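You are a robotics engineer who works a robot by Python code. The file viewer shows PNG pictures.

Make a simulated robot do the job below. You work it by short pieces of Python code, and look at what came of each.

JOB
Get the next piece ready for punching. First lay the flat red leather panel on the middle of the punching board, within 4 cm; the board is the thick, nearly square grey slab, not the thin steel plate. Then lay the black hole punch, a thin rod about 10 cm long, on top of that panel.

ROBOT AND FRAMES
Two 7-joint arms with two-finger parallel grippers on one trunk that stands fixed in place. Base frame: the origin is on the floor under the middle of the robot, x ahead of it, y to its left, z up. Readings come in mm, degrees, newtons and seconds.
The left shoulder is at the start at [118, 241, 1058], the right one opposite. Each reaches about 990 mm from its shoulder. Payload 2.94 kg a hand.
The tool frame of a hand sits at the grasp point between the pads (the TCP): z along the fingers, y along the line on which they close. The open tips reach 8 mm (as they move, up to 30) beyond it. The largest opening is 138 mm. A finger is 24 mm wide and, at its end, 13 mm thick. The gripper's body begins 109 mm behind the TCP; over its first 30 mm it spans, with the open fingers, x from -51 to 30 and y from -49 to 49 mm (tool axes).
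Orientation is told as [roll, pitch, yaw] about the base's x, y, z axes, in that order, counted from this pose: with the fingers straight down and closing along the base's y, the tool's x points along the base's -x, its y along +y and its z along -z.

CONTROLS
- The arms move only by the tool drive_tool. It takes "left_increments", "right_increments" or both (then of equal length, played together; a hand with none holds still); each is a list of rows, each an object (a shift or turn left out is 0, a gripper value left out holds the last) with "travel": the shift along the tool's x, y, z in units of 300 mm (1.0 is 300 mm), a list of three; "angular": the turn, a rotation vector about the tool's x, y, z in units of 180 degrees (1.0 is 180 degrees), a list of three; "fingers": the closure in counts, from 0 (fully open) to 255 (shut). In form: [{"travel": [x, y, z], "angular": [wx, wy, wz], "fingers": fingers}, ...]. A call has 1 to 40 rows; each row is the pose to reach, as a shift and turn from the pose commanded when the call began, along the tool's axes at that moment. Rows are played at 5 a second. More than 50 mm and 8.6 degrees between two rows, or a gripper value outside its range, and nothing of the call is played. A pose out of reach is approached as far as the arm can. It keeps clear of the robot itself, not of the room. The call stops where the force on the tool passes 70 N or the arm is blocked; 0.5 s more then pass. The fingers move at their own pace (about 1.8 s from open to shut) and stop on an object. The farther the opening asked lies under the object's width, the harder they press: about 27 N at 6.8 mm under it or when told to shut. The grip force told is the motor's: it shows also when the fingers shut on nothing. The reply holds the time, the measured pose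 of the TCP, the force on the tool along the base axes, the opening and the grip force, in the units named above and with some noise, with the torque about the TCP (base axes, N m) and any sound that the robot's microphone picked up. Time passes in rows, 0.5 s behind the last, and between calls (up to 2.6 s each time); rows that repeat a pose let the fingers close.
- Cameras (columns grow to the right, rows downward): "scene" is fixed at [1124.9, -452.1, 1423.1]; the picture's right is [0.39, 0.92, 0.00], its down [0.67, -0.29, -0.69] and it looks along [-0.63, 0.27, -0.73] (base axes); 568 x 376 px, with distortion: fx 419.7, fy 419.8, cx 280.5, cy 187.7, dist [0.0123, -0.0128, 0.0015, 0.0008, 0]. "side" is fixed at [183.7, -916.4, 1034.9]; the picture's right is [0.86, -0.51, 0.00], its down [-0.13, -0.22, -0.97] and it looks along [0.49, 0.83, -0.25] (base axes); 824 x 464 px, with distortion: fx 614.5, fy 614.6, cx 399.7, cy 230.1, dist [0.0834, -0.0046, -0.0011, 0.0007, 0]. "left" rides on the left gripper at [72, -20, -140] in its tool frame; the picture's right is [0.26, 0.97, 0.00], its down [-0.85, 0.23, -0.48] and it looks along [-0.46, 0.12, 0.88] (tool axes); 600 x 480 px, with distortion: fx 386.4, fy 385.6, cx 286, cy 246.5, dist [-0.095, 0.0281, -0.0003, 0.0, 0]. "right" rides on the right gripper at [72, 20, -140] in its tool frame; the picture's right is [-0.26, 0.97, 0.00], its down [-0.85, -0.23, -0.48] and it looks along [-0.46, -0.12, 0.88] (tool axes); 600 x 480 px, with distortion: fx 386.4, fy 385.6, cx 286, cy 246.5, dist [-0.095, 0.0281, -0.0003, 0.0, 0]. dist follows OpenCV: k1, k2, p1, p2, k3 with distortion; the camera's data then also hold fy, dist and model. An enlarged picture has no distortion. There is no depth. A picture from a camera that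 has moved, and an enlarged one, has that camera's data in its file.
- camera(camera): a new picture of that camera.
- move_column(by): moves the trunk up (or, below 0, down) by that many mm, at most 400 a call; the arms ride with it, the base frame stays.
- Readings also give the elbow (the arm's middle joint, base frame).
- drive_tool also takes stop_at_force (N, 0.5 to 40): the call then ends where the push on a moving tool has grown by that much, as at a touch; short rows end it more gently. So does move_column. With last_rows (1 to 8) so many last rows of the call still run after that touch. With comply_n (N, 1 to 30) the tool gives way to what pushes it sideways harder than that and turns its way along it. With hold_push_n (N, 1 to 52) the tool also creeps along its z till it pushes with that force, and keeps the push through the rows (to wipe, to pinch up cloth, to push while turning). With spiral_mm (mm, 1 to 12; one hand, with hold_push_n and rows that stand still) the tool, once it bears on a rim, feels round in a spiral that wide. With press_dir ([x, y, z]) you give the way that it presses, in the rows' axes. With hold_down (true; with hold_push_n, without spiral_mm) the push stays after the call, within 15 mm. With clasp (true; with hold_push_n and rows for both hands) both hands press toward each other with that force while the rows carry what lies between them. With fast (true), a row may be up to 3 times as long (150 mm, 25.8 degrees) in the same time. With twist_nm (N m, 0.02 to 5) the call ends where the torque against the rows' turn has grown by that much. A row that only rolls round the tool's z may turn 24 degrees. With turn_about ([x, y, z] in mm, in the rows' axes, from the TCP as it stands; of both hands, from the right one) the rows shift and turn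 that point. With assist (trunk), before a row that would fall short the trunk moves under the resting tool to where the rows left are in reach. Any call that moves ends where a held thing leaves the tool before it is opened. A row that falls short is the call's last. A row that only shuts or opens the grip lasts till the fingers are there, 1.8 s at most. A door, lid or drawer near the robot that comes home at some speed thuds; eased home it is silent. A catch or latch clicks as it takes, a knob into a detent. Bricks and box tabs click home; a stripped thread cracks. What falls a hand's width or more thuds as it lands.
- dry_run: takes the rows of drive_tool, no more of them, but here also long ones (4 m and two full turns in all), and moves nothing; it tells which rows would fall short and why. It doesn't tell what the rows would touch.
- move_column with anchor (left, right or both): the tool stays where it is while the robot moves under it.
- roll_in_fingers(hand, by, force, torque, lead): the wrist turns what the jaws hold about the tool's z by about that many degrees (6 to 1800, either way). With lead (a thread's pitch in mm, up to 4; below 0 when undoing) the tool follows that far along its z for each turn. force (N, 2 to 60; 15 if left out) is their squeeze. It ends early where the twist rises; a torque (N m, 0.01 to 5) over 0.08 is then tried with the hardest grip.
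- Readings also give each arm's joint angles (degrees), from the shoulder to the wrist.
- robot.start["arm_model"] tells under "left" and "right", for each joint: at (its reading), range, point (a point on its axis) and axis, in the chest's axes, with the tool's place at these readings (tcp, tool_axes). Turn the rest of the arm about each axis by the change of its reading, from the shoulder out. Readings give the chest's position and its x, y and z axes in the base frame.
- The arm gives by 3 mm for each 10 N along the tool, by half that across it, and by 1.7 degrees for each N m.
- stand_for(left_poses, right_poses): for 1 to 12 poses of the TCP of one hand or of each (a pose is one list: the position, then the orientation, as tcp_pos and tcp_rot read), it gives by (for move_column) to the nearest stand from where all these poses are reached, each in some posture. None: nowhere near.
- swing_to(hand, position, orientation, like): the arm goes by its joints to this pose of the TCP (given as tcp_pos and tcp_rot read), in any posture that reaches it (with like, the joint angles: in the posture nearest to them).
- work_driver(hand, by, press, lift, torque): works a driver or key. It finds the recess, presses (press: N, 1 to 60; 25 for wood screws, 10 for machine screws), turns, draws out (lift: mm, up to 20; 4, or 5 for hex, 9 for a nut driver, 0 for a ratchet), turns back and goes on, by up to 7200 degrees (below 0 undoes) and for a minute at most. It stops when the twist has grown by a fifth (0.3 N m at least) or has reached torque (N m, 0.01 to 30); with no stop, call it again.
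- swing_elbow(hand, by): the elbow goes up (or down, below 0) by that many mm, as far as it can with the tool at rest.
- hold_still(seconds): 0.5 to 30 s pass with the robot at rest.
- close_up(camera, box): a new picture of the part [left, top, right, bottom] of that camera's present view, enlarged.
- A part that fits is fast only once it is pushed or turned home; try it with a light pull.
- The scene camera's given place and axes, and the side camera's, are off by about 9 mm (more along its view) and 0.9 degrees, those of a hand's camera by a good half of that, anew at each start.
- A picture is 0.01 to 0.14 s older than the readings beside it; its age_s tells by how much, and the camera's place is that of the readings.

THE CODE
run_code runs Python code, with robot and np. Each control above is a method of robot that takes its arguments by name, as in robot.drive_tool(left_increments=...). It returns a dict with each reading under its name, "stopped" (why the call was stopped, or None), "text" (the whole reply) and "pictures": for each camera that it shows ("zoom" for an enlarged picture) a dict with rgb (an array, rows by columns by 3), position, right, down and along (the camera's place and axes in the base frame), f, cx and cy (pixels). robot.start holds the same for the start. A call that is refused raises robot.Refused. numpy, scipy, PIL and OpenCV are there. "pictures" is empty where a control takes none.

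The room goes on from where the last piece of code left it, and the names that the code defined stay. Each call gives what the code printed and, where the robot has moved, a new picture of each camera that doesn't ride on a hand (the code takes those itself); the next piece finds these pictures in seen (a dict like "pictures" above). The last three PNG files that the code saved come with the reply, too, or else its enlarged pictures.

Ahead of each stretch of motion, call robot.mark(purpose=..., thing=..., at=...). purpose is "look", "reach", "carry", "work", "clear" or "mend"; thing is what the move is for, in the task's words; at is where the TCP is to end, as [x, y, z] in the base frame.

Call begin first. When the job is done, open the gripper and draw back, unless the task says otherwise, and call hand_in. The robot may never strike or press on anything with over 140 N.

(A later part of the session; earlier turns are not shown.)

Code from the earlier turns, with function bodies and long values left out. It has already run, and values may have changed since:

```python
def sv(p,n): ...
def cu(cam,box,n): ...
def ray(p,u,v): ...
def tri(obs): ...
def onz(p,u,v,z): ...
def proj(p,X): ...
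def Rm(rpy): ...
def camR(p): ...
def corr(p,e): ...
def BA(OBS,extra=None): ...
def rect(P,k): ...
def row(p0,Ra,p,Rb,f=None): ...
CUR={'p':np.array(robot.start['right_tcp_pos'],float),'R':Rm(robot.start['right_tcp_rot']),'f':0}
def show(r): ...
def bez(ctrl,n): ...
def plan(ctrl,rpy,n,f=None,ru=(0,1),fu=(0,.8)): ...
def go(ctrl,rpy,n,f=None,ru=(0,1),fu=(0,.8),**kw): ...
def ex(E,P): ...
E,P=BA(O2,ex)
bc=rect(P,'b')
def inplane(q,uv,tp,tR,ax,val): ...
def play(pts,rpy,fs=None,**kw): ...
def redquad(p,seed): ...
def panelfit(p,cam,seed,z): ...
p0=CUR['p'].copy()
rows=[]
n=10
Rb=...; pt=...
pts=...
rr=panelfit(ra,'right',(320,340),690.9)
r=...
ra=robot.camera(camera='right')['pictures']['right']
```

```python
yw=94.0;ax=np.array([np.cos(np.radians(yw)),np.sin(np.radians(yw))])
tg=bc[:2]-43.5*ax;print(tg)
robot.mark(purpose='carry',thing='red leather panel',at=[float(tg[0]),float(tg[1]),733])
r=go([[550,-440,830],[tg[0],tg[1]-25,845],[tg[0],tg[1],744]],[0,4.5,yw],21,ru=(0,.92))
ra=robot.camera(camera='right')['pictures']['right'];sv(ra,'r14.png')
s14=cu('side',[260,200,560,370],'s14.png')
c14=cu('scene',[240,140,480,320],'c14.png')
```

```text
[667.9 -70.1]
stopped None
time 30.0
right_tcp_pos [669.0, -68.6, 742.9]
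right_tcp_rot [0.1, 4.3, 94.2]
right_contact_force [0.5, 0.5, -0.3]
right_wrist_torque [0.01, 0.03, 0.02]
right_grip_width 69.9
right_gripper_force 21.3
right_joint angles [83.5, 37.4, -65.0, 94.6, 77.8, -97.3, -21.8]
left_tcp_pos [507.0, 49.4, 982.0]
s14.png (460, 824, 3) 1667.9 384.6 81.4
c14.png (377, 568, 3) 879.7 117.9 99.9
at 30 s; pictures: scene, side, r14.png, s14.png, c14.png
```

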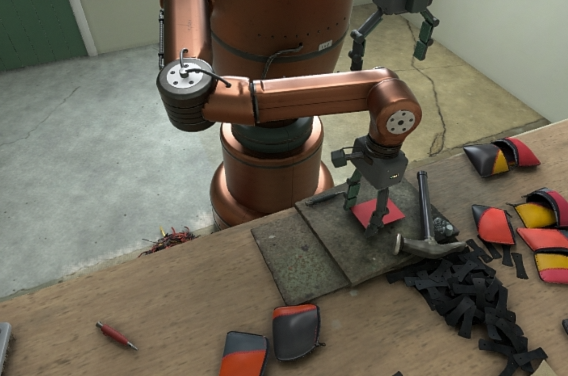

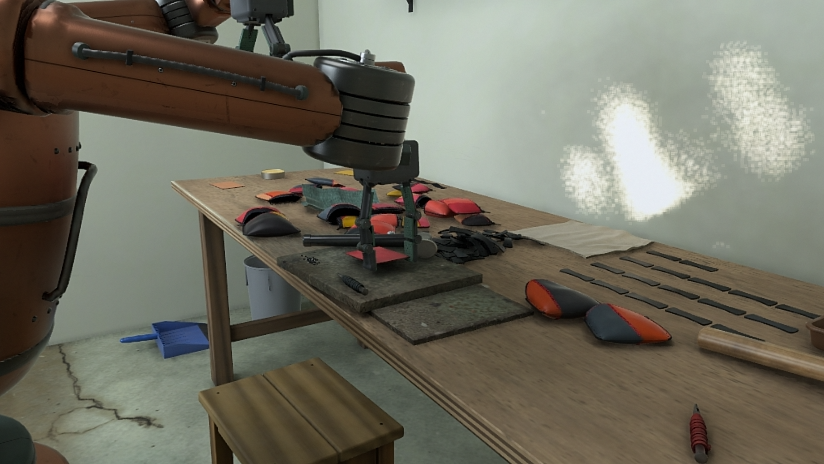

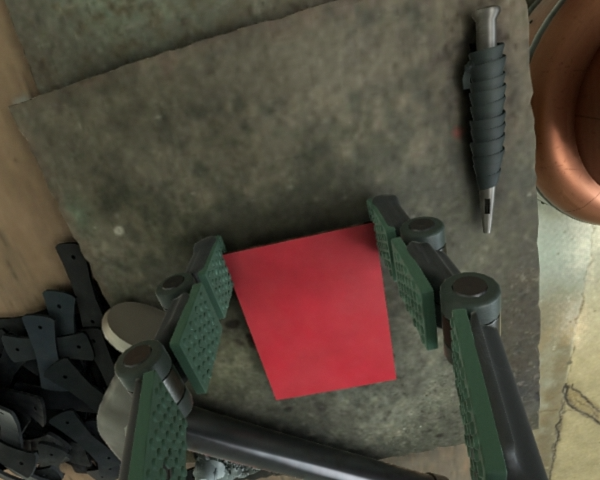

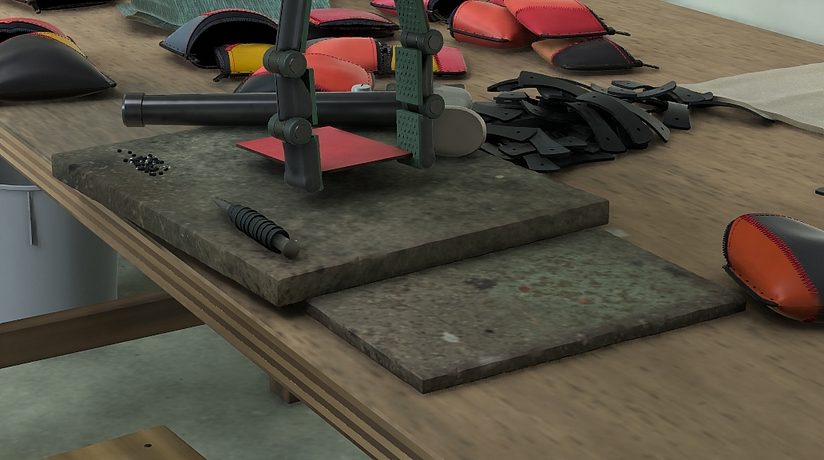

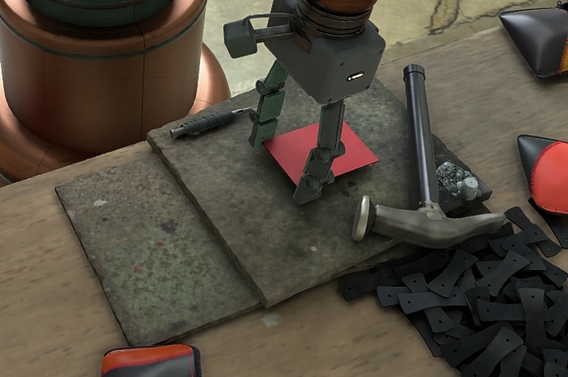

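```python
r14=ra;q=corr(r14,E['right'])
print('punch',onz(q,487,10,719.5),onz(q,487,233,719.5),'b3',onz(q,10,106,712.2),'b1',onz(q,541,428,712.2))
r=play([[tg[0]-.5,tg[1]-.5,z] for z in(741,738,736,734.8,733.8,732.9,732,731.1,730.2,729.3,728.4,727.5)],[0,4.5,yw],stop_at_force=2.5)
ra=robot.camera(camera='right')['pictures']['right'];sv(ra,'r15.png')
s15=cu('side',[320,225,450,305],'s15.png')
zp=cu('right',[380,0,600,240],'zp.png')
```

```text
punch [ 577.4 -150.4  719.5] [577.2 -52.9 719.5] b3 [ 789.2 -153.8  712.2] b1 [530.1 105.  712.2]
stopped stopped in row 8 (right hand): the force on the tool changed by as much as was asked; the commanded pose now lies on the row's line, as far along as the tool got
time 32.1
right_tcp_pos [667.6, -69.3, 733.7]
right_tcp_rot [0.0, 4.3, 94.3]
right_contact_force [-1.4, 0.6, 2.3]
right_wrist_torque [0.03, -0.02, 0.03]
right_grip_width 69.9
right_gripper_force 20.8
right_joint angles [82.7, 37.3, -65.3, 94.7, 77.0, -96.6, -22.0]
left_tcp_pos [506.9, 49.4, 981.9]
s15.png (460, 824, 3) 3538.1 496.5 29.2
zp.png (479, 600, 3) 711.0 -29.2 490.7
at 32 s; pictures: scene, side, r15.png, s15.png, zp.png
```

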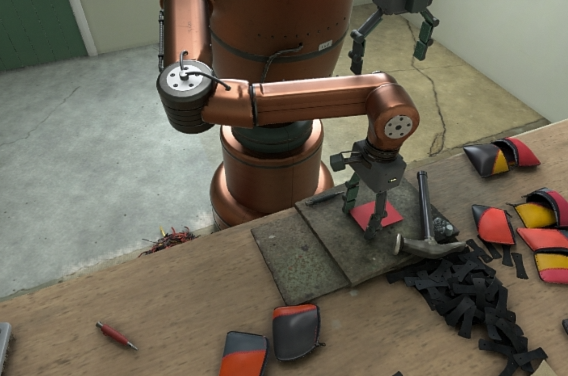

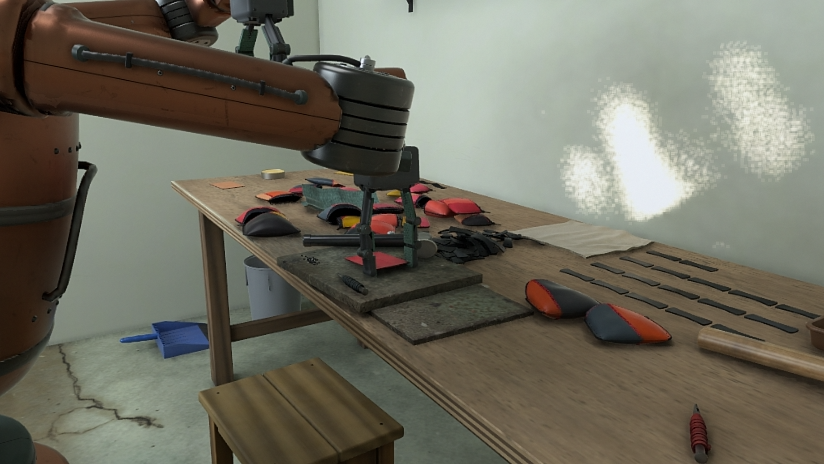

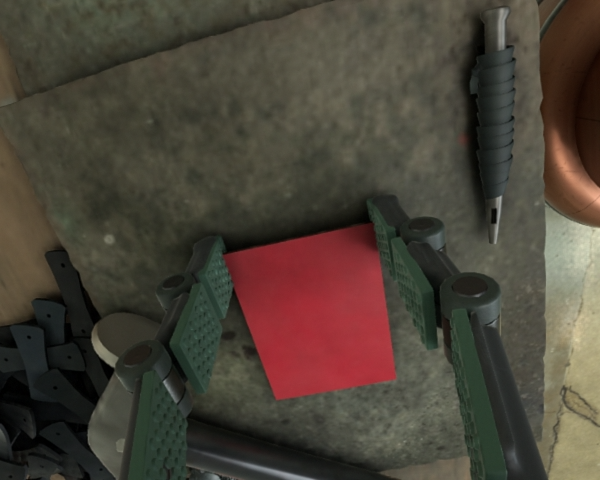

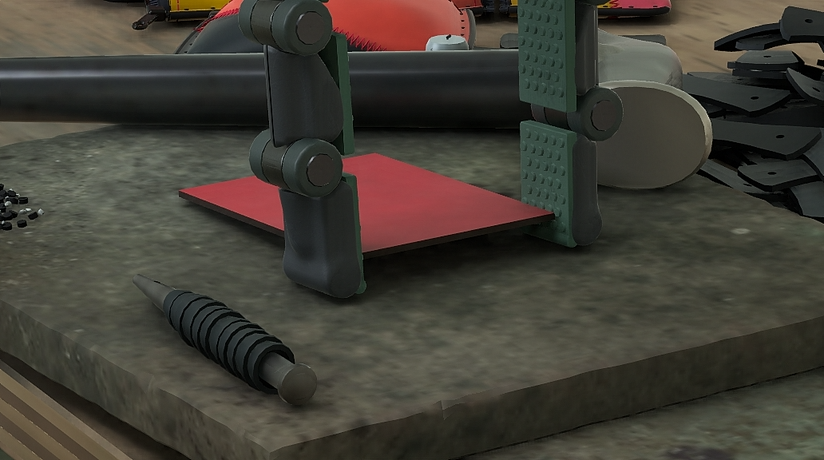

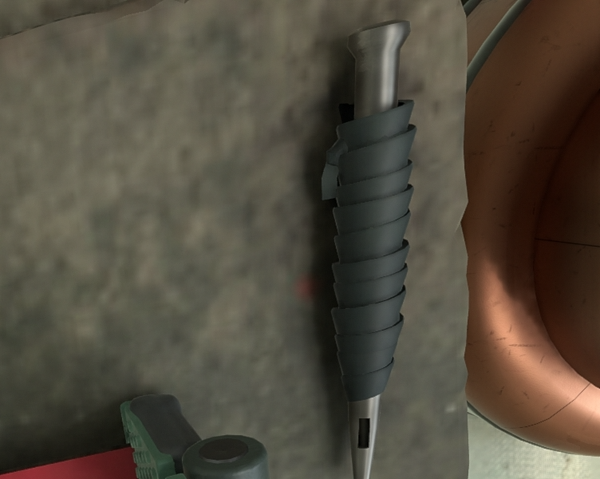

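```python
q=corr(ra,E['right']);print('punch',onz(q,495,11,720),onz(q,493,243,720),'wrap',onz(q,477,110,720),onz(q,516,110,720),onz(q,495,55,720),onz(q,494,196,720))
p=CUR['p'].copy();rp=r['right_tcp_rot']
robot.mark(purpose='clear',thing='red leather panel',at=[float(p[0]),float(p[1]),float(p[2])])
r=play([p],rp,[100])
robot.mark(purpose='reach',thing='black hole punch',at=[577.5,-106,736.5])
r=go([p+[0,0,50],[578,-106,800],[577.5,-106,756]],[0,0,90],9,f=180,ru=(.15,.9),fu=(.2,.85))
ra=robot.camera(camera='right')['pictures']['right'];sv(ra,'r16.png')
s16=cu('side',[320,225,450,305],'s16.png')
c16=cu('scene',[240,140,480,320],'c16.png')
```

```text
punch [ 576.  -150.3  720. ] [575.9 -53.1 720. ] wrap [ 583.6 -114.9  720. ] [ 567.3 -112.3  720. ] [ 576.1 -134.7  720. ] [576.  -76.4 720. ]
stopped None
time 33.0
right_tcp_pos [667.3, -69.6, 731.8]
right_tcp_rot [0.1, 4.3, 94.3]
right_contact_force [-0.2, 0.9, -0.4]
right_wrist_torque [0.0, 0.0, 0.02]
right_grip_width 84.0
right_gripper_force 0.1
right_joint angles [82.6, 37.3, -65.4, 94.6, 77.0, -96.6, -22.0]
left_tcp_pos [507.1, 49.4, 982.0]
stopped None
time 35.2
right_tcp_pos [577.7, -106.6, 756.2]
right_tcp_rot [0.0, 0.3, 90.0]
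right_contact_force [0.1, 0.0, 0.3]
right_wrist_torque [-0.03, 0.02, 0.04]
right_grip_width 40.4
right_gripper_force 0.1
right_joint angles [76.0, 49.4, -59.4, 118.3, 80.4, -97.5, -8.1]
left_tcp_pos [507.0, 49.4, 982.0]
s16.png (460, 824, 3) 3538.1 496.5 29.2
c16.png (377, 568, 3) 879.7 117.9 99.9
at 35 s; pictures: scene, side, r16.png, s16.png, c16.png
```

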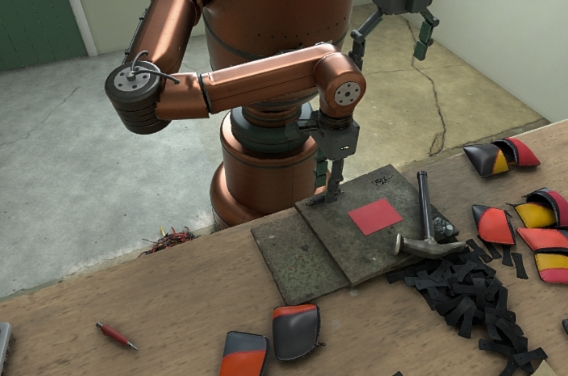

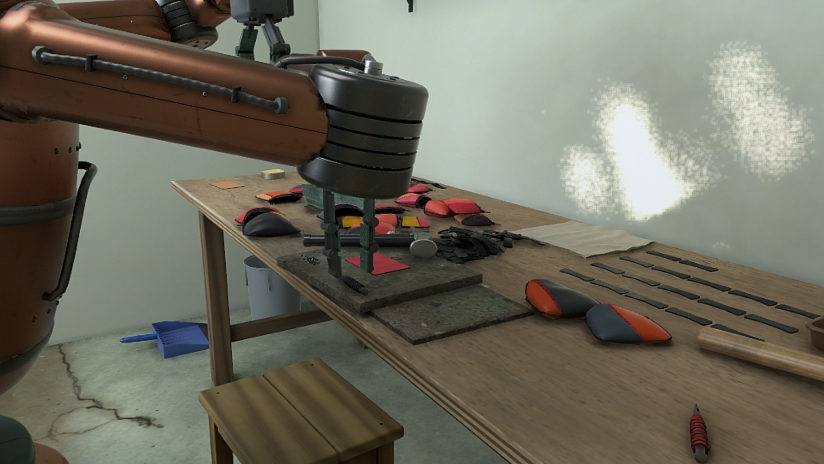

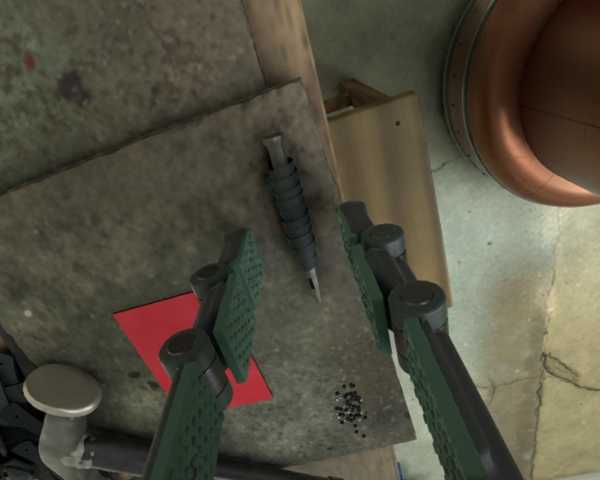

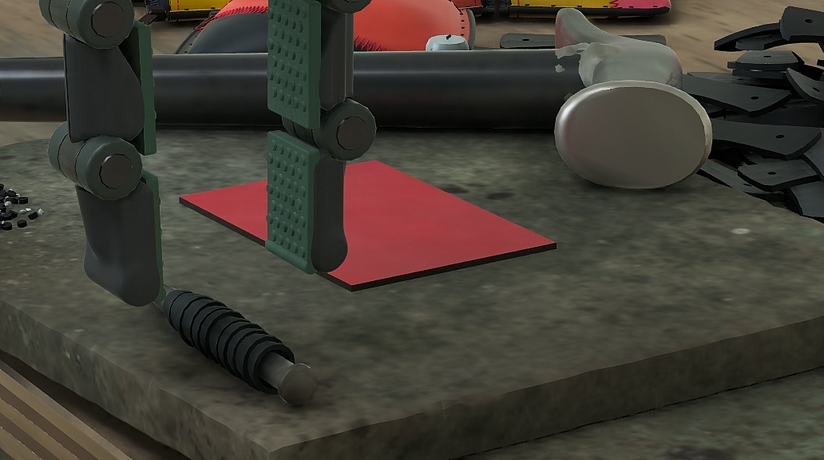

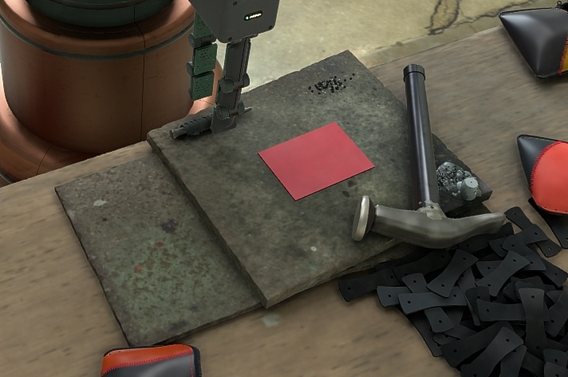

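```python
q=corr(c16,E['scene']);PC=np.array([onz(q,*uv,714.3) for uv in[(258,152),(336,122),(374.5,167),(295.5,199)]]);print('panel',PC.mean(0),'board',bc)
q=corr(ra,E['right']);A=onz(q,273,138,720);B=onz(q,319,302,720);print('punch',A,B)
PH=np.array([onz(q,*uv,714.3) for uv in[(113,315),(272,399)]]);print('panel by hand cam',PH.mean(0))
m=(A+B)/2;pyaw=np.degrees(np.arctan2(B[1]-A[1],B[0]-A[0]));print(m,pyaw)
assert abs(m[0]-577.5)<5 and abs(pyaw-90)<4
gx=float(m[0]);gy=-106.
r=play([[gx,gy,z] for z in(752,745,739,736)],[0,0,90])
if r['right_contact_force'][2]<5:
    r=play([CUR['p'].copy()],[0,0,90],[238])
ra=robot.camera(camera='right')['pictures']['right'];sv(ra,'r17.png')
s17=cu('side',[310,235,440,315],'s17.png')
```

```text
panel [666.3 -25.5 714.3] board [664.8 -26.7 712.2]
punch [ 576.1 -149.   720. ] [576.3 -52.9 720. ]
panel by hand cam [664.3 -22.7 714.3]
[ 576.2 -101.   720. ] 89.8946237386313
stopped None
time 36.4
right_tcp_pos [577.6, -105.8, 736.3]
right_tcp_rot [0.0, 0.4, 90.0]
right_contact_force [-0.9, -0.6, -0.3]
right_wrist_torque [0.01, 0.02, -0.02]
right_grip_width 40.4
right_gripper_force 0.0
right_joint angles [74.4, 48.8, -60.8, 117.9, 78.1, -96.2, -8.3]
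left_tcp_pos [507.1, 49.3, 982.0]
stopped None
time 37.6
right_tcp_pos [577.3, -105.5, 736.2]
right_tcp_rot [0.1, 0.4, 90.0]
right_contact_force [0.4, 0.7, -0.5]
right_wrist_torque [-0.03, 0.03, 0.02]
right_grip_width 13.2
right_gripper_force 12.6
right_joint angles [74.4, 48.7, -60.8, 117.9, 78.1, -96.2, -8.3]
left_tcp_pos [507.0, 49.4, 982.0]
s17.png (460, 824, 3) 3538.1 553.7 -28.4
at 38 s; pictures: scene, side, r17.png, s17.png
```

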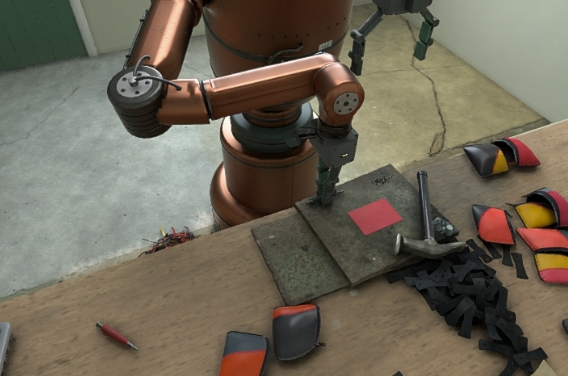

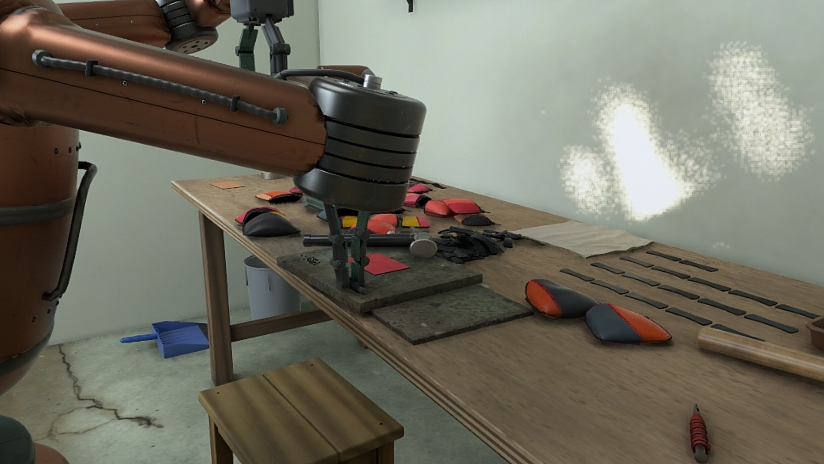

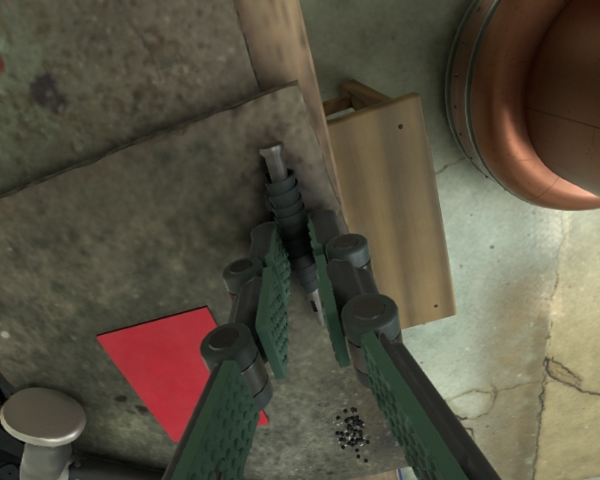

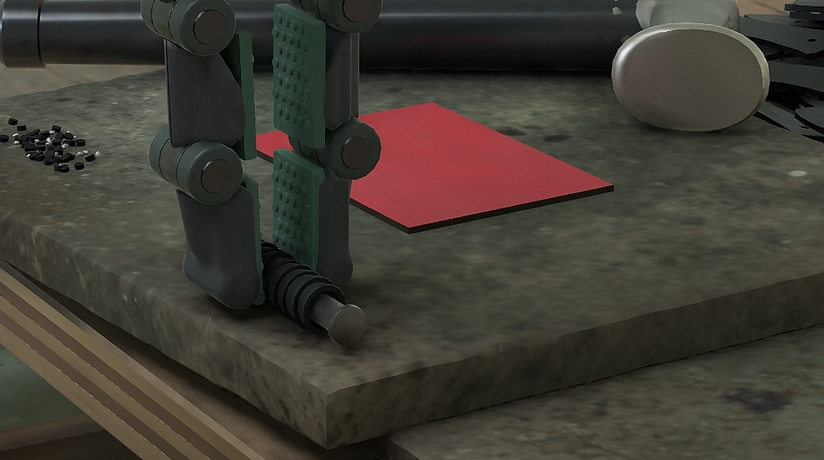

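```python
tg=np.array([664.8,-28.5])
robot.mark(purpose='carry',thing='black hole punch',at=[665,-28.5,738.3])
p=CUR['p'].copy()
r=go([p+[0,0,50],[tg[0],tg[1],790],[tg[0],tg[1],745]],[0,0,94],10,ru=(.15,.9))
ra=robot.camera(camera='right')['pictures']['right'];sv(ra,'r18.png')
s18=cu('side',[320,225,450,305],'s18.png')
c18=cu('scene',[300,160,450,260],'c18.png')
```

```text
stopped None
time 40.5
right_tcp_pos [664.1, -28.5, 745.1]
right_tcp_rot [-0.4, 0.1, 93.4]
right_contact_force [0.0, 0.2, -0.1]
right_wrist_torque [0.0, 0.02, 0.02]
right_grip_width 13.2
right_gripper_force 13.0
right_joint angles [82.9, 34.3, -62.8, 93.8, 77.5, -95.6, -19.8]
left_tcp_pos [507.1, 49.5, 982.0]
s18.png (460, 824, 3) 3538.1 496.5 29.2
c18.png (377, 568, 3) 1580.4 -71.1 104.4
at 40 s; pictures: scene, side, r18.png, s18.png, c18.png
```

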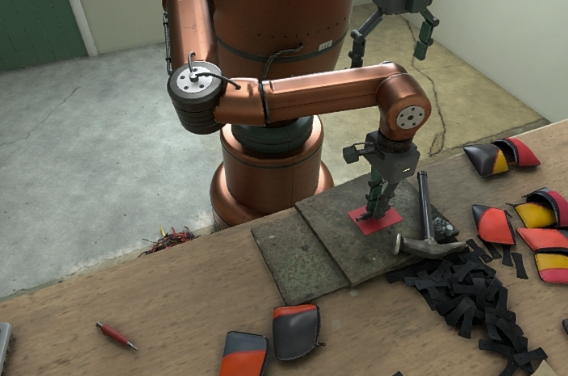

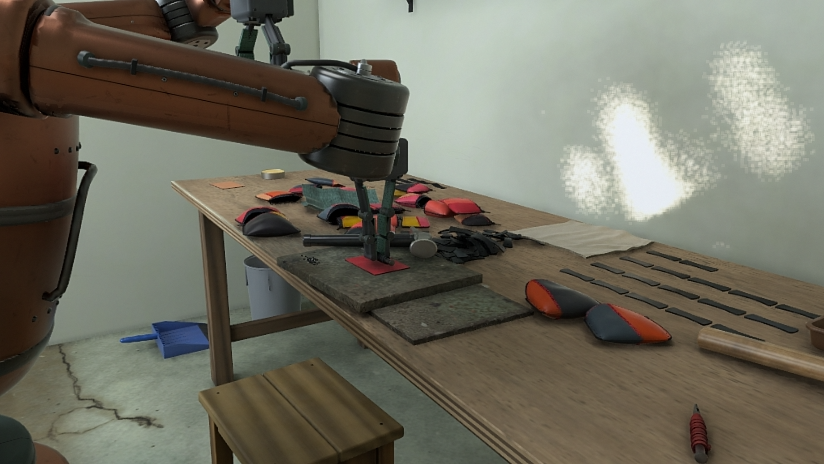

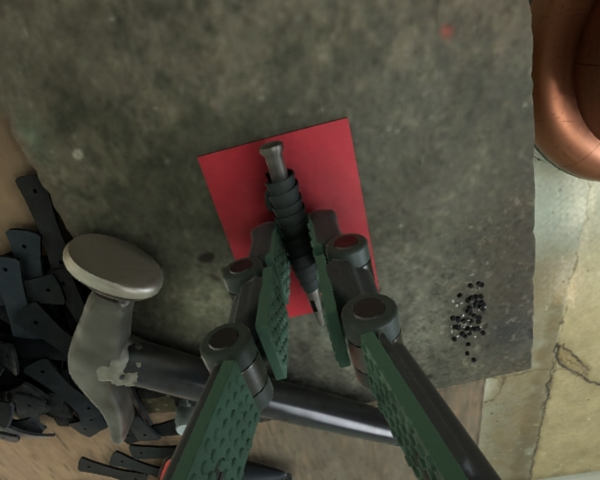

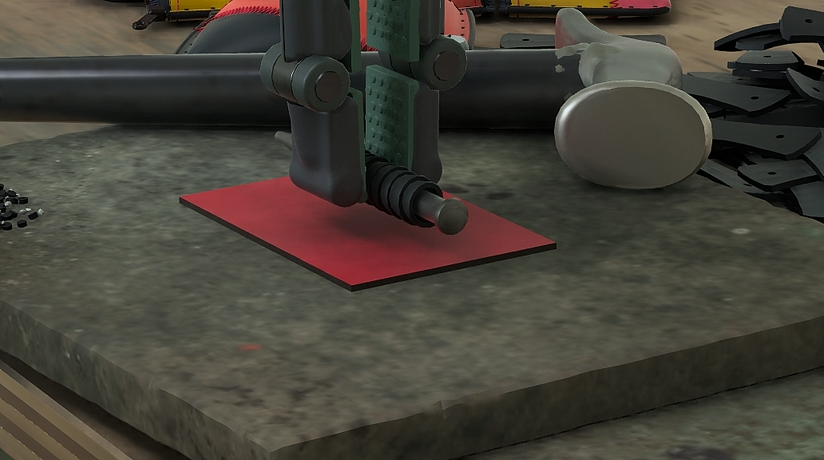

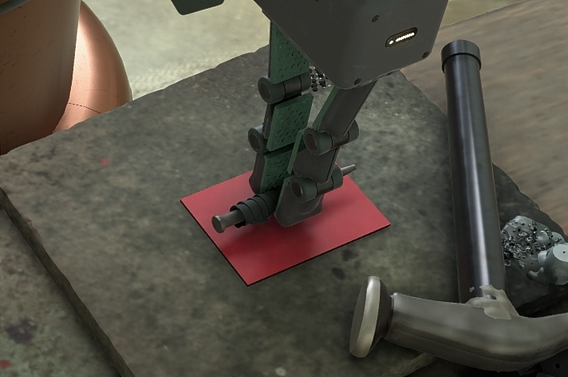

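```python
r=play([[665.3,-29,z] for z in(742.5,740.5,739.3,738.4,737.6,736.8,736,735.2,734.4)],[0,0,94],stop_at_force=2)
if r['right_tcp_pos'][2]<740.5:
    robot.mark(purpose='clear',thing='black hole punch',at=[620,-160,880])
    r=play([CUR['p'].copy()]*2,r['right_tcp_rot'],[224,206])
ra=robot.camera(camera='right')['pictures']['right'];sv(ra,'r19.png')
s19=cu('side',[320,225,450,305],'s19.png')
```

```text
stopped stopped in row 7 (right hand): the force on the tool changed by as much as was asked; the commanded pose now lies on the row's line, as far along as the tool got
time 42.4
right_tcp_pos [664.8, -29.4, 737.7]
right_tcp_rot [-0.4, 0.1, 93.4]
right_contact_force [0.0, 0.2, -0.2]
right_wrist_torque [-0.02, 0.03, 0.02]
right_grip_width 13.2
right_gripper_force 13.0
right_joint angles [82.4, 34.2, -63.1, 93.6, 76.9, -95.1, -20.0]
left_tcp_pos [506.9, 49.4, 982.0]
stopped None
time 43.1
right_tcp_pos [665.7, -30.1, 736.5]
right_tcp_rot [-0.4, 0.1, 93.4]
right_contact_force [0.1, -0.1, 0.3]
right_wrist_torque [-0.01, 0.01, 0.0]
right_grip_width 26.5
right_gripper_force 0.0
right_joint angles [82.4, 34.2, -63.2, 93.4, 76.9, -95.1, -20.1]
left_tcp_pos [507.0, 49.4, 982.0]
s19.png (460, 824, 3) 3538.1 496.5 29.2
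at 43 s; pictures: scene, side, r19.png, s19.png
```

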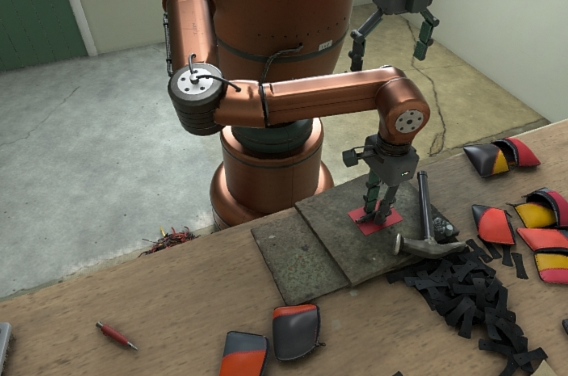

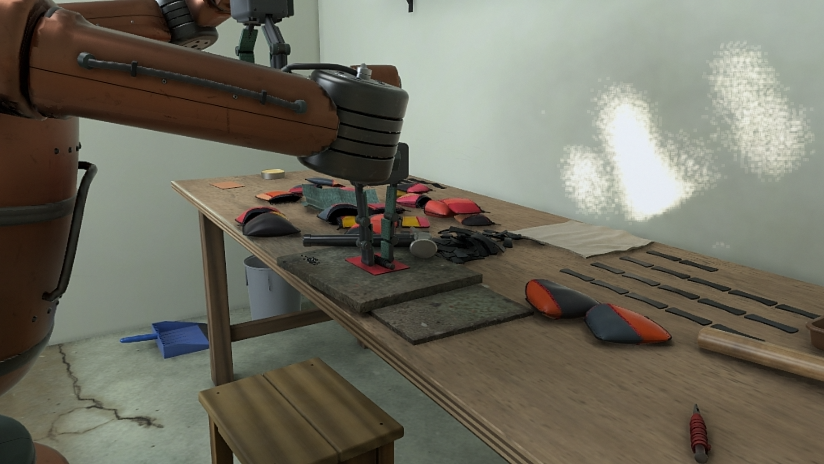

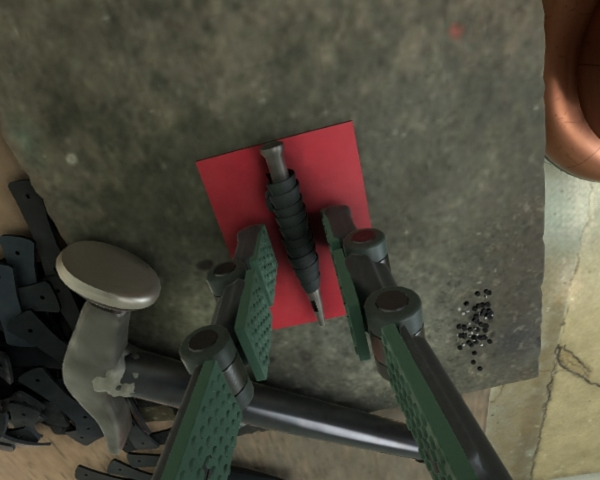

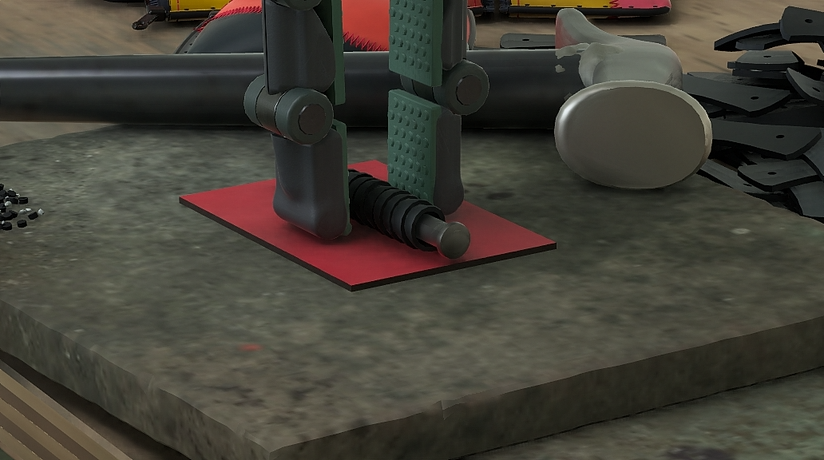

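```python
robot.mark(purpose='clear',thing='black hole punch',at=[650,-150,900])
p=CUR['p'].copy()
r=go([p+[0,0,70],p+[0,0,130],[650,-150,900]],[0,0,93.4],12,f=0,fu=(.08,.95))
cA=cu('scene',[300,160,450,260],'cA.png')
sA=cu('side',[320,225,450,305],'sA.png')
ra=robot.camera(camera='right')['pictures']['right'];sv(ra,'r20.png')
s=proj(corr(ra,E['right']),[643,-28,714]).astype(int);panelfit(ra,'right',(s[0],s[1]),714.3);print('board',bc)
```

```text
stopped None
time 45.9
right_tcp_pos [652.6, -148.0, 898.7]
right_tcp_rot [0.6, 0.1, 93.8]
right_contact_force [-0.4, -0.1, -0.3]
right_wrist_torque [0.03, 0.01, 0.02]
right_grip_width 137.8
right_gripper_force 0.0
right_joint angles [93.1, 54.6, -58.7, 102.8, 96.5, -101.8, -24.6]
left_tcp_pos [507.1, 49.3, 981.9]
cA.png (377, 568, 3) 1580.4 -71.1 104.4
sA.png (460, 824, 3) 3538.1 496.5 29.2
right [646.6 -26.3] [ 32.7 101. ] 3.1
board [664.8 -26.7 712.2]
at 46 s; pictures: scene, side, cA.png, sA.png, r20.png
```

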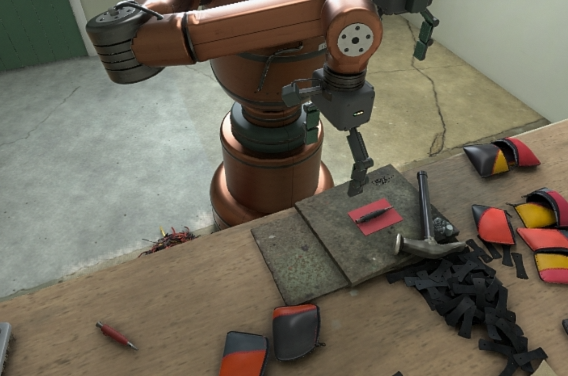

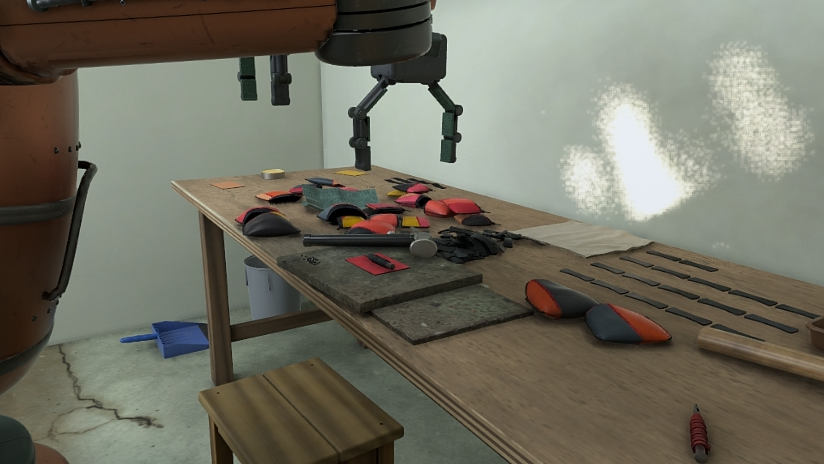

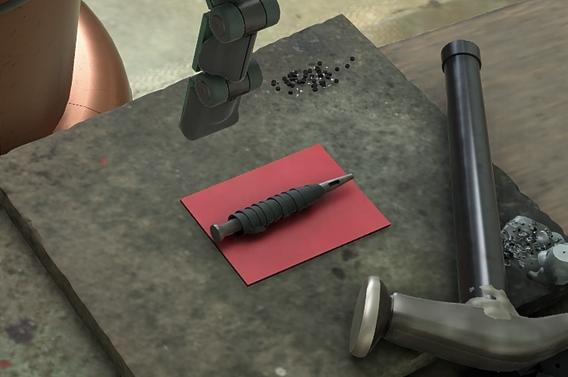

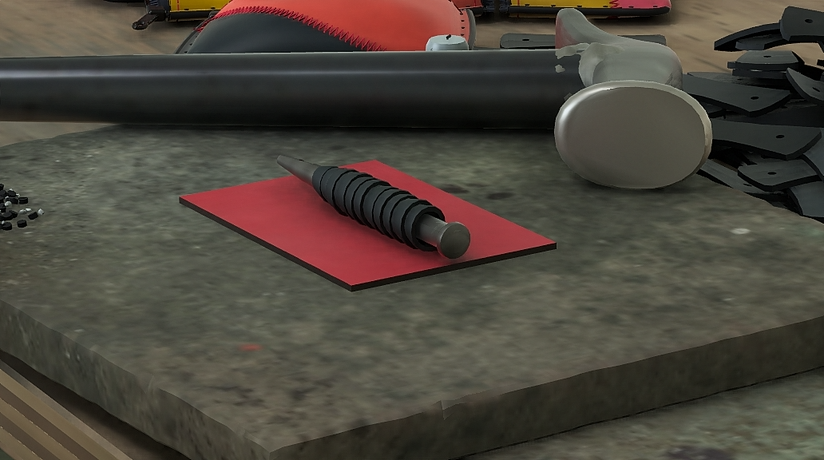

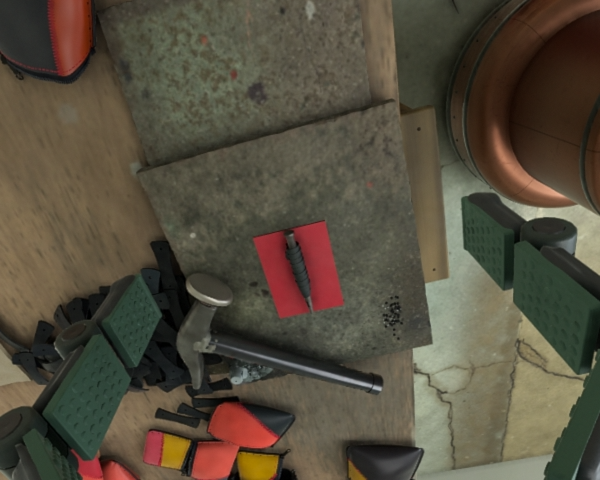

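Request:
hand_in()

```text
Handed in.
```

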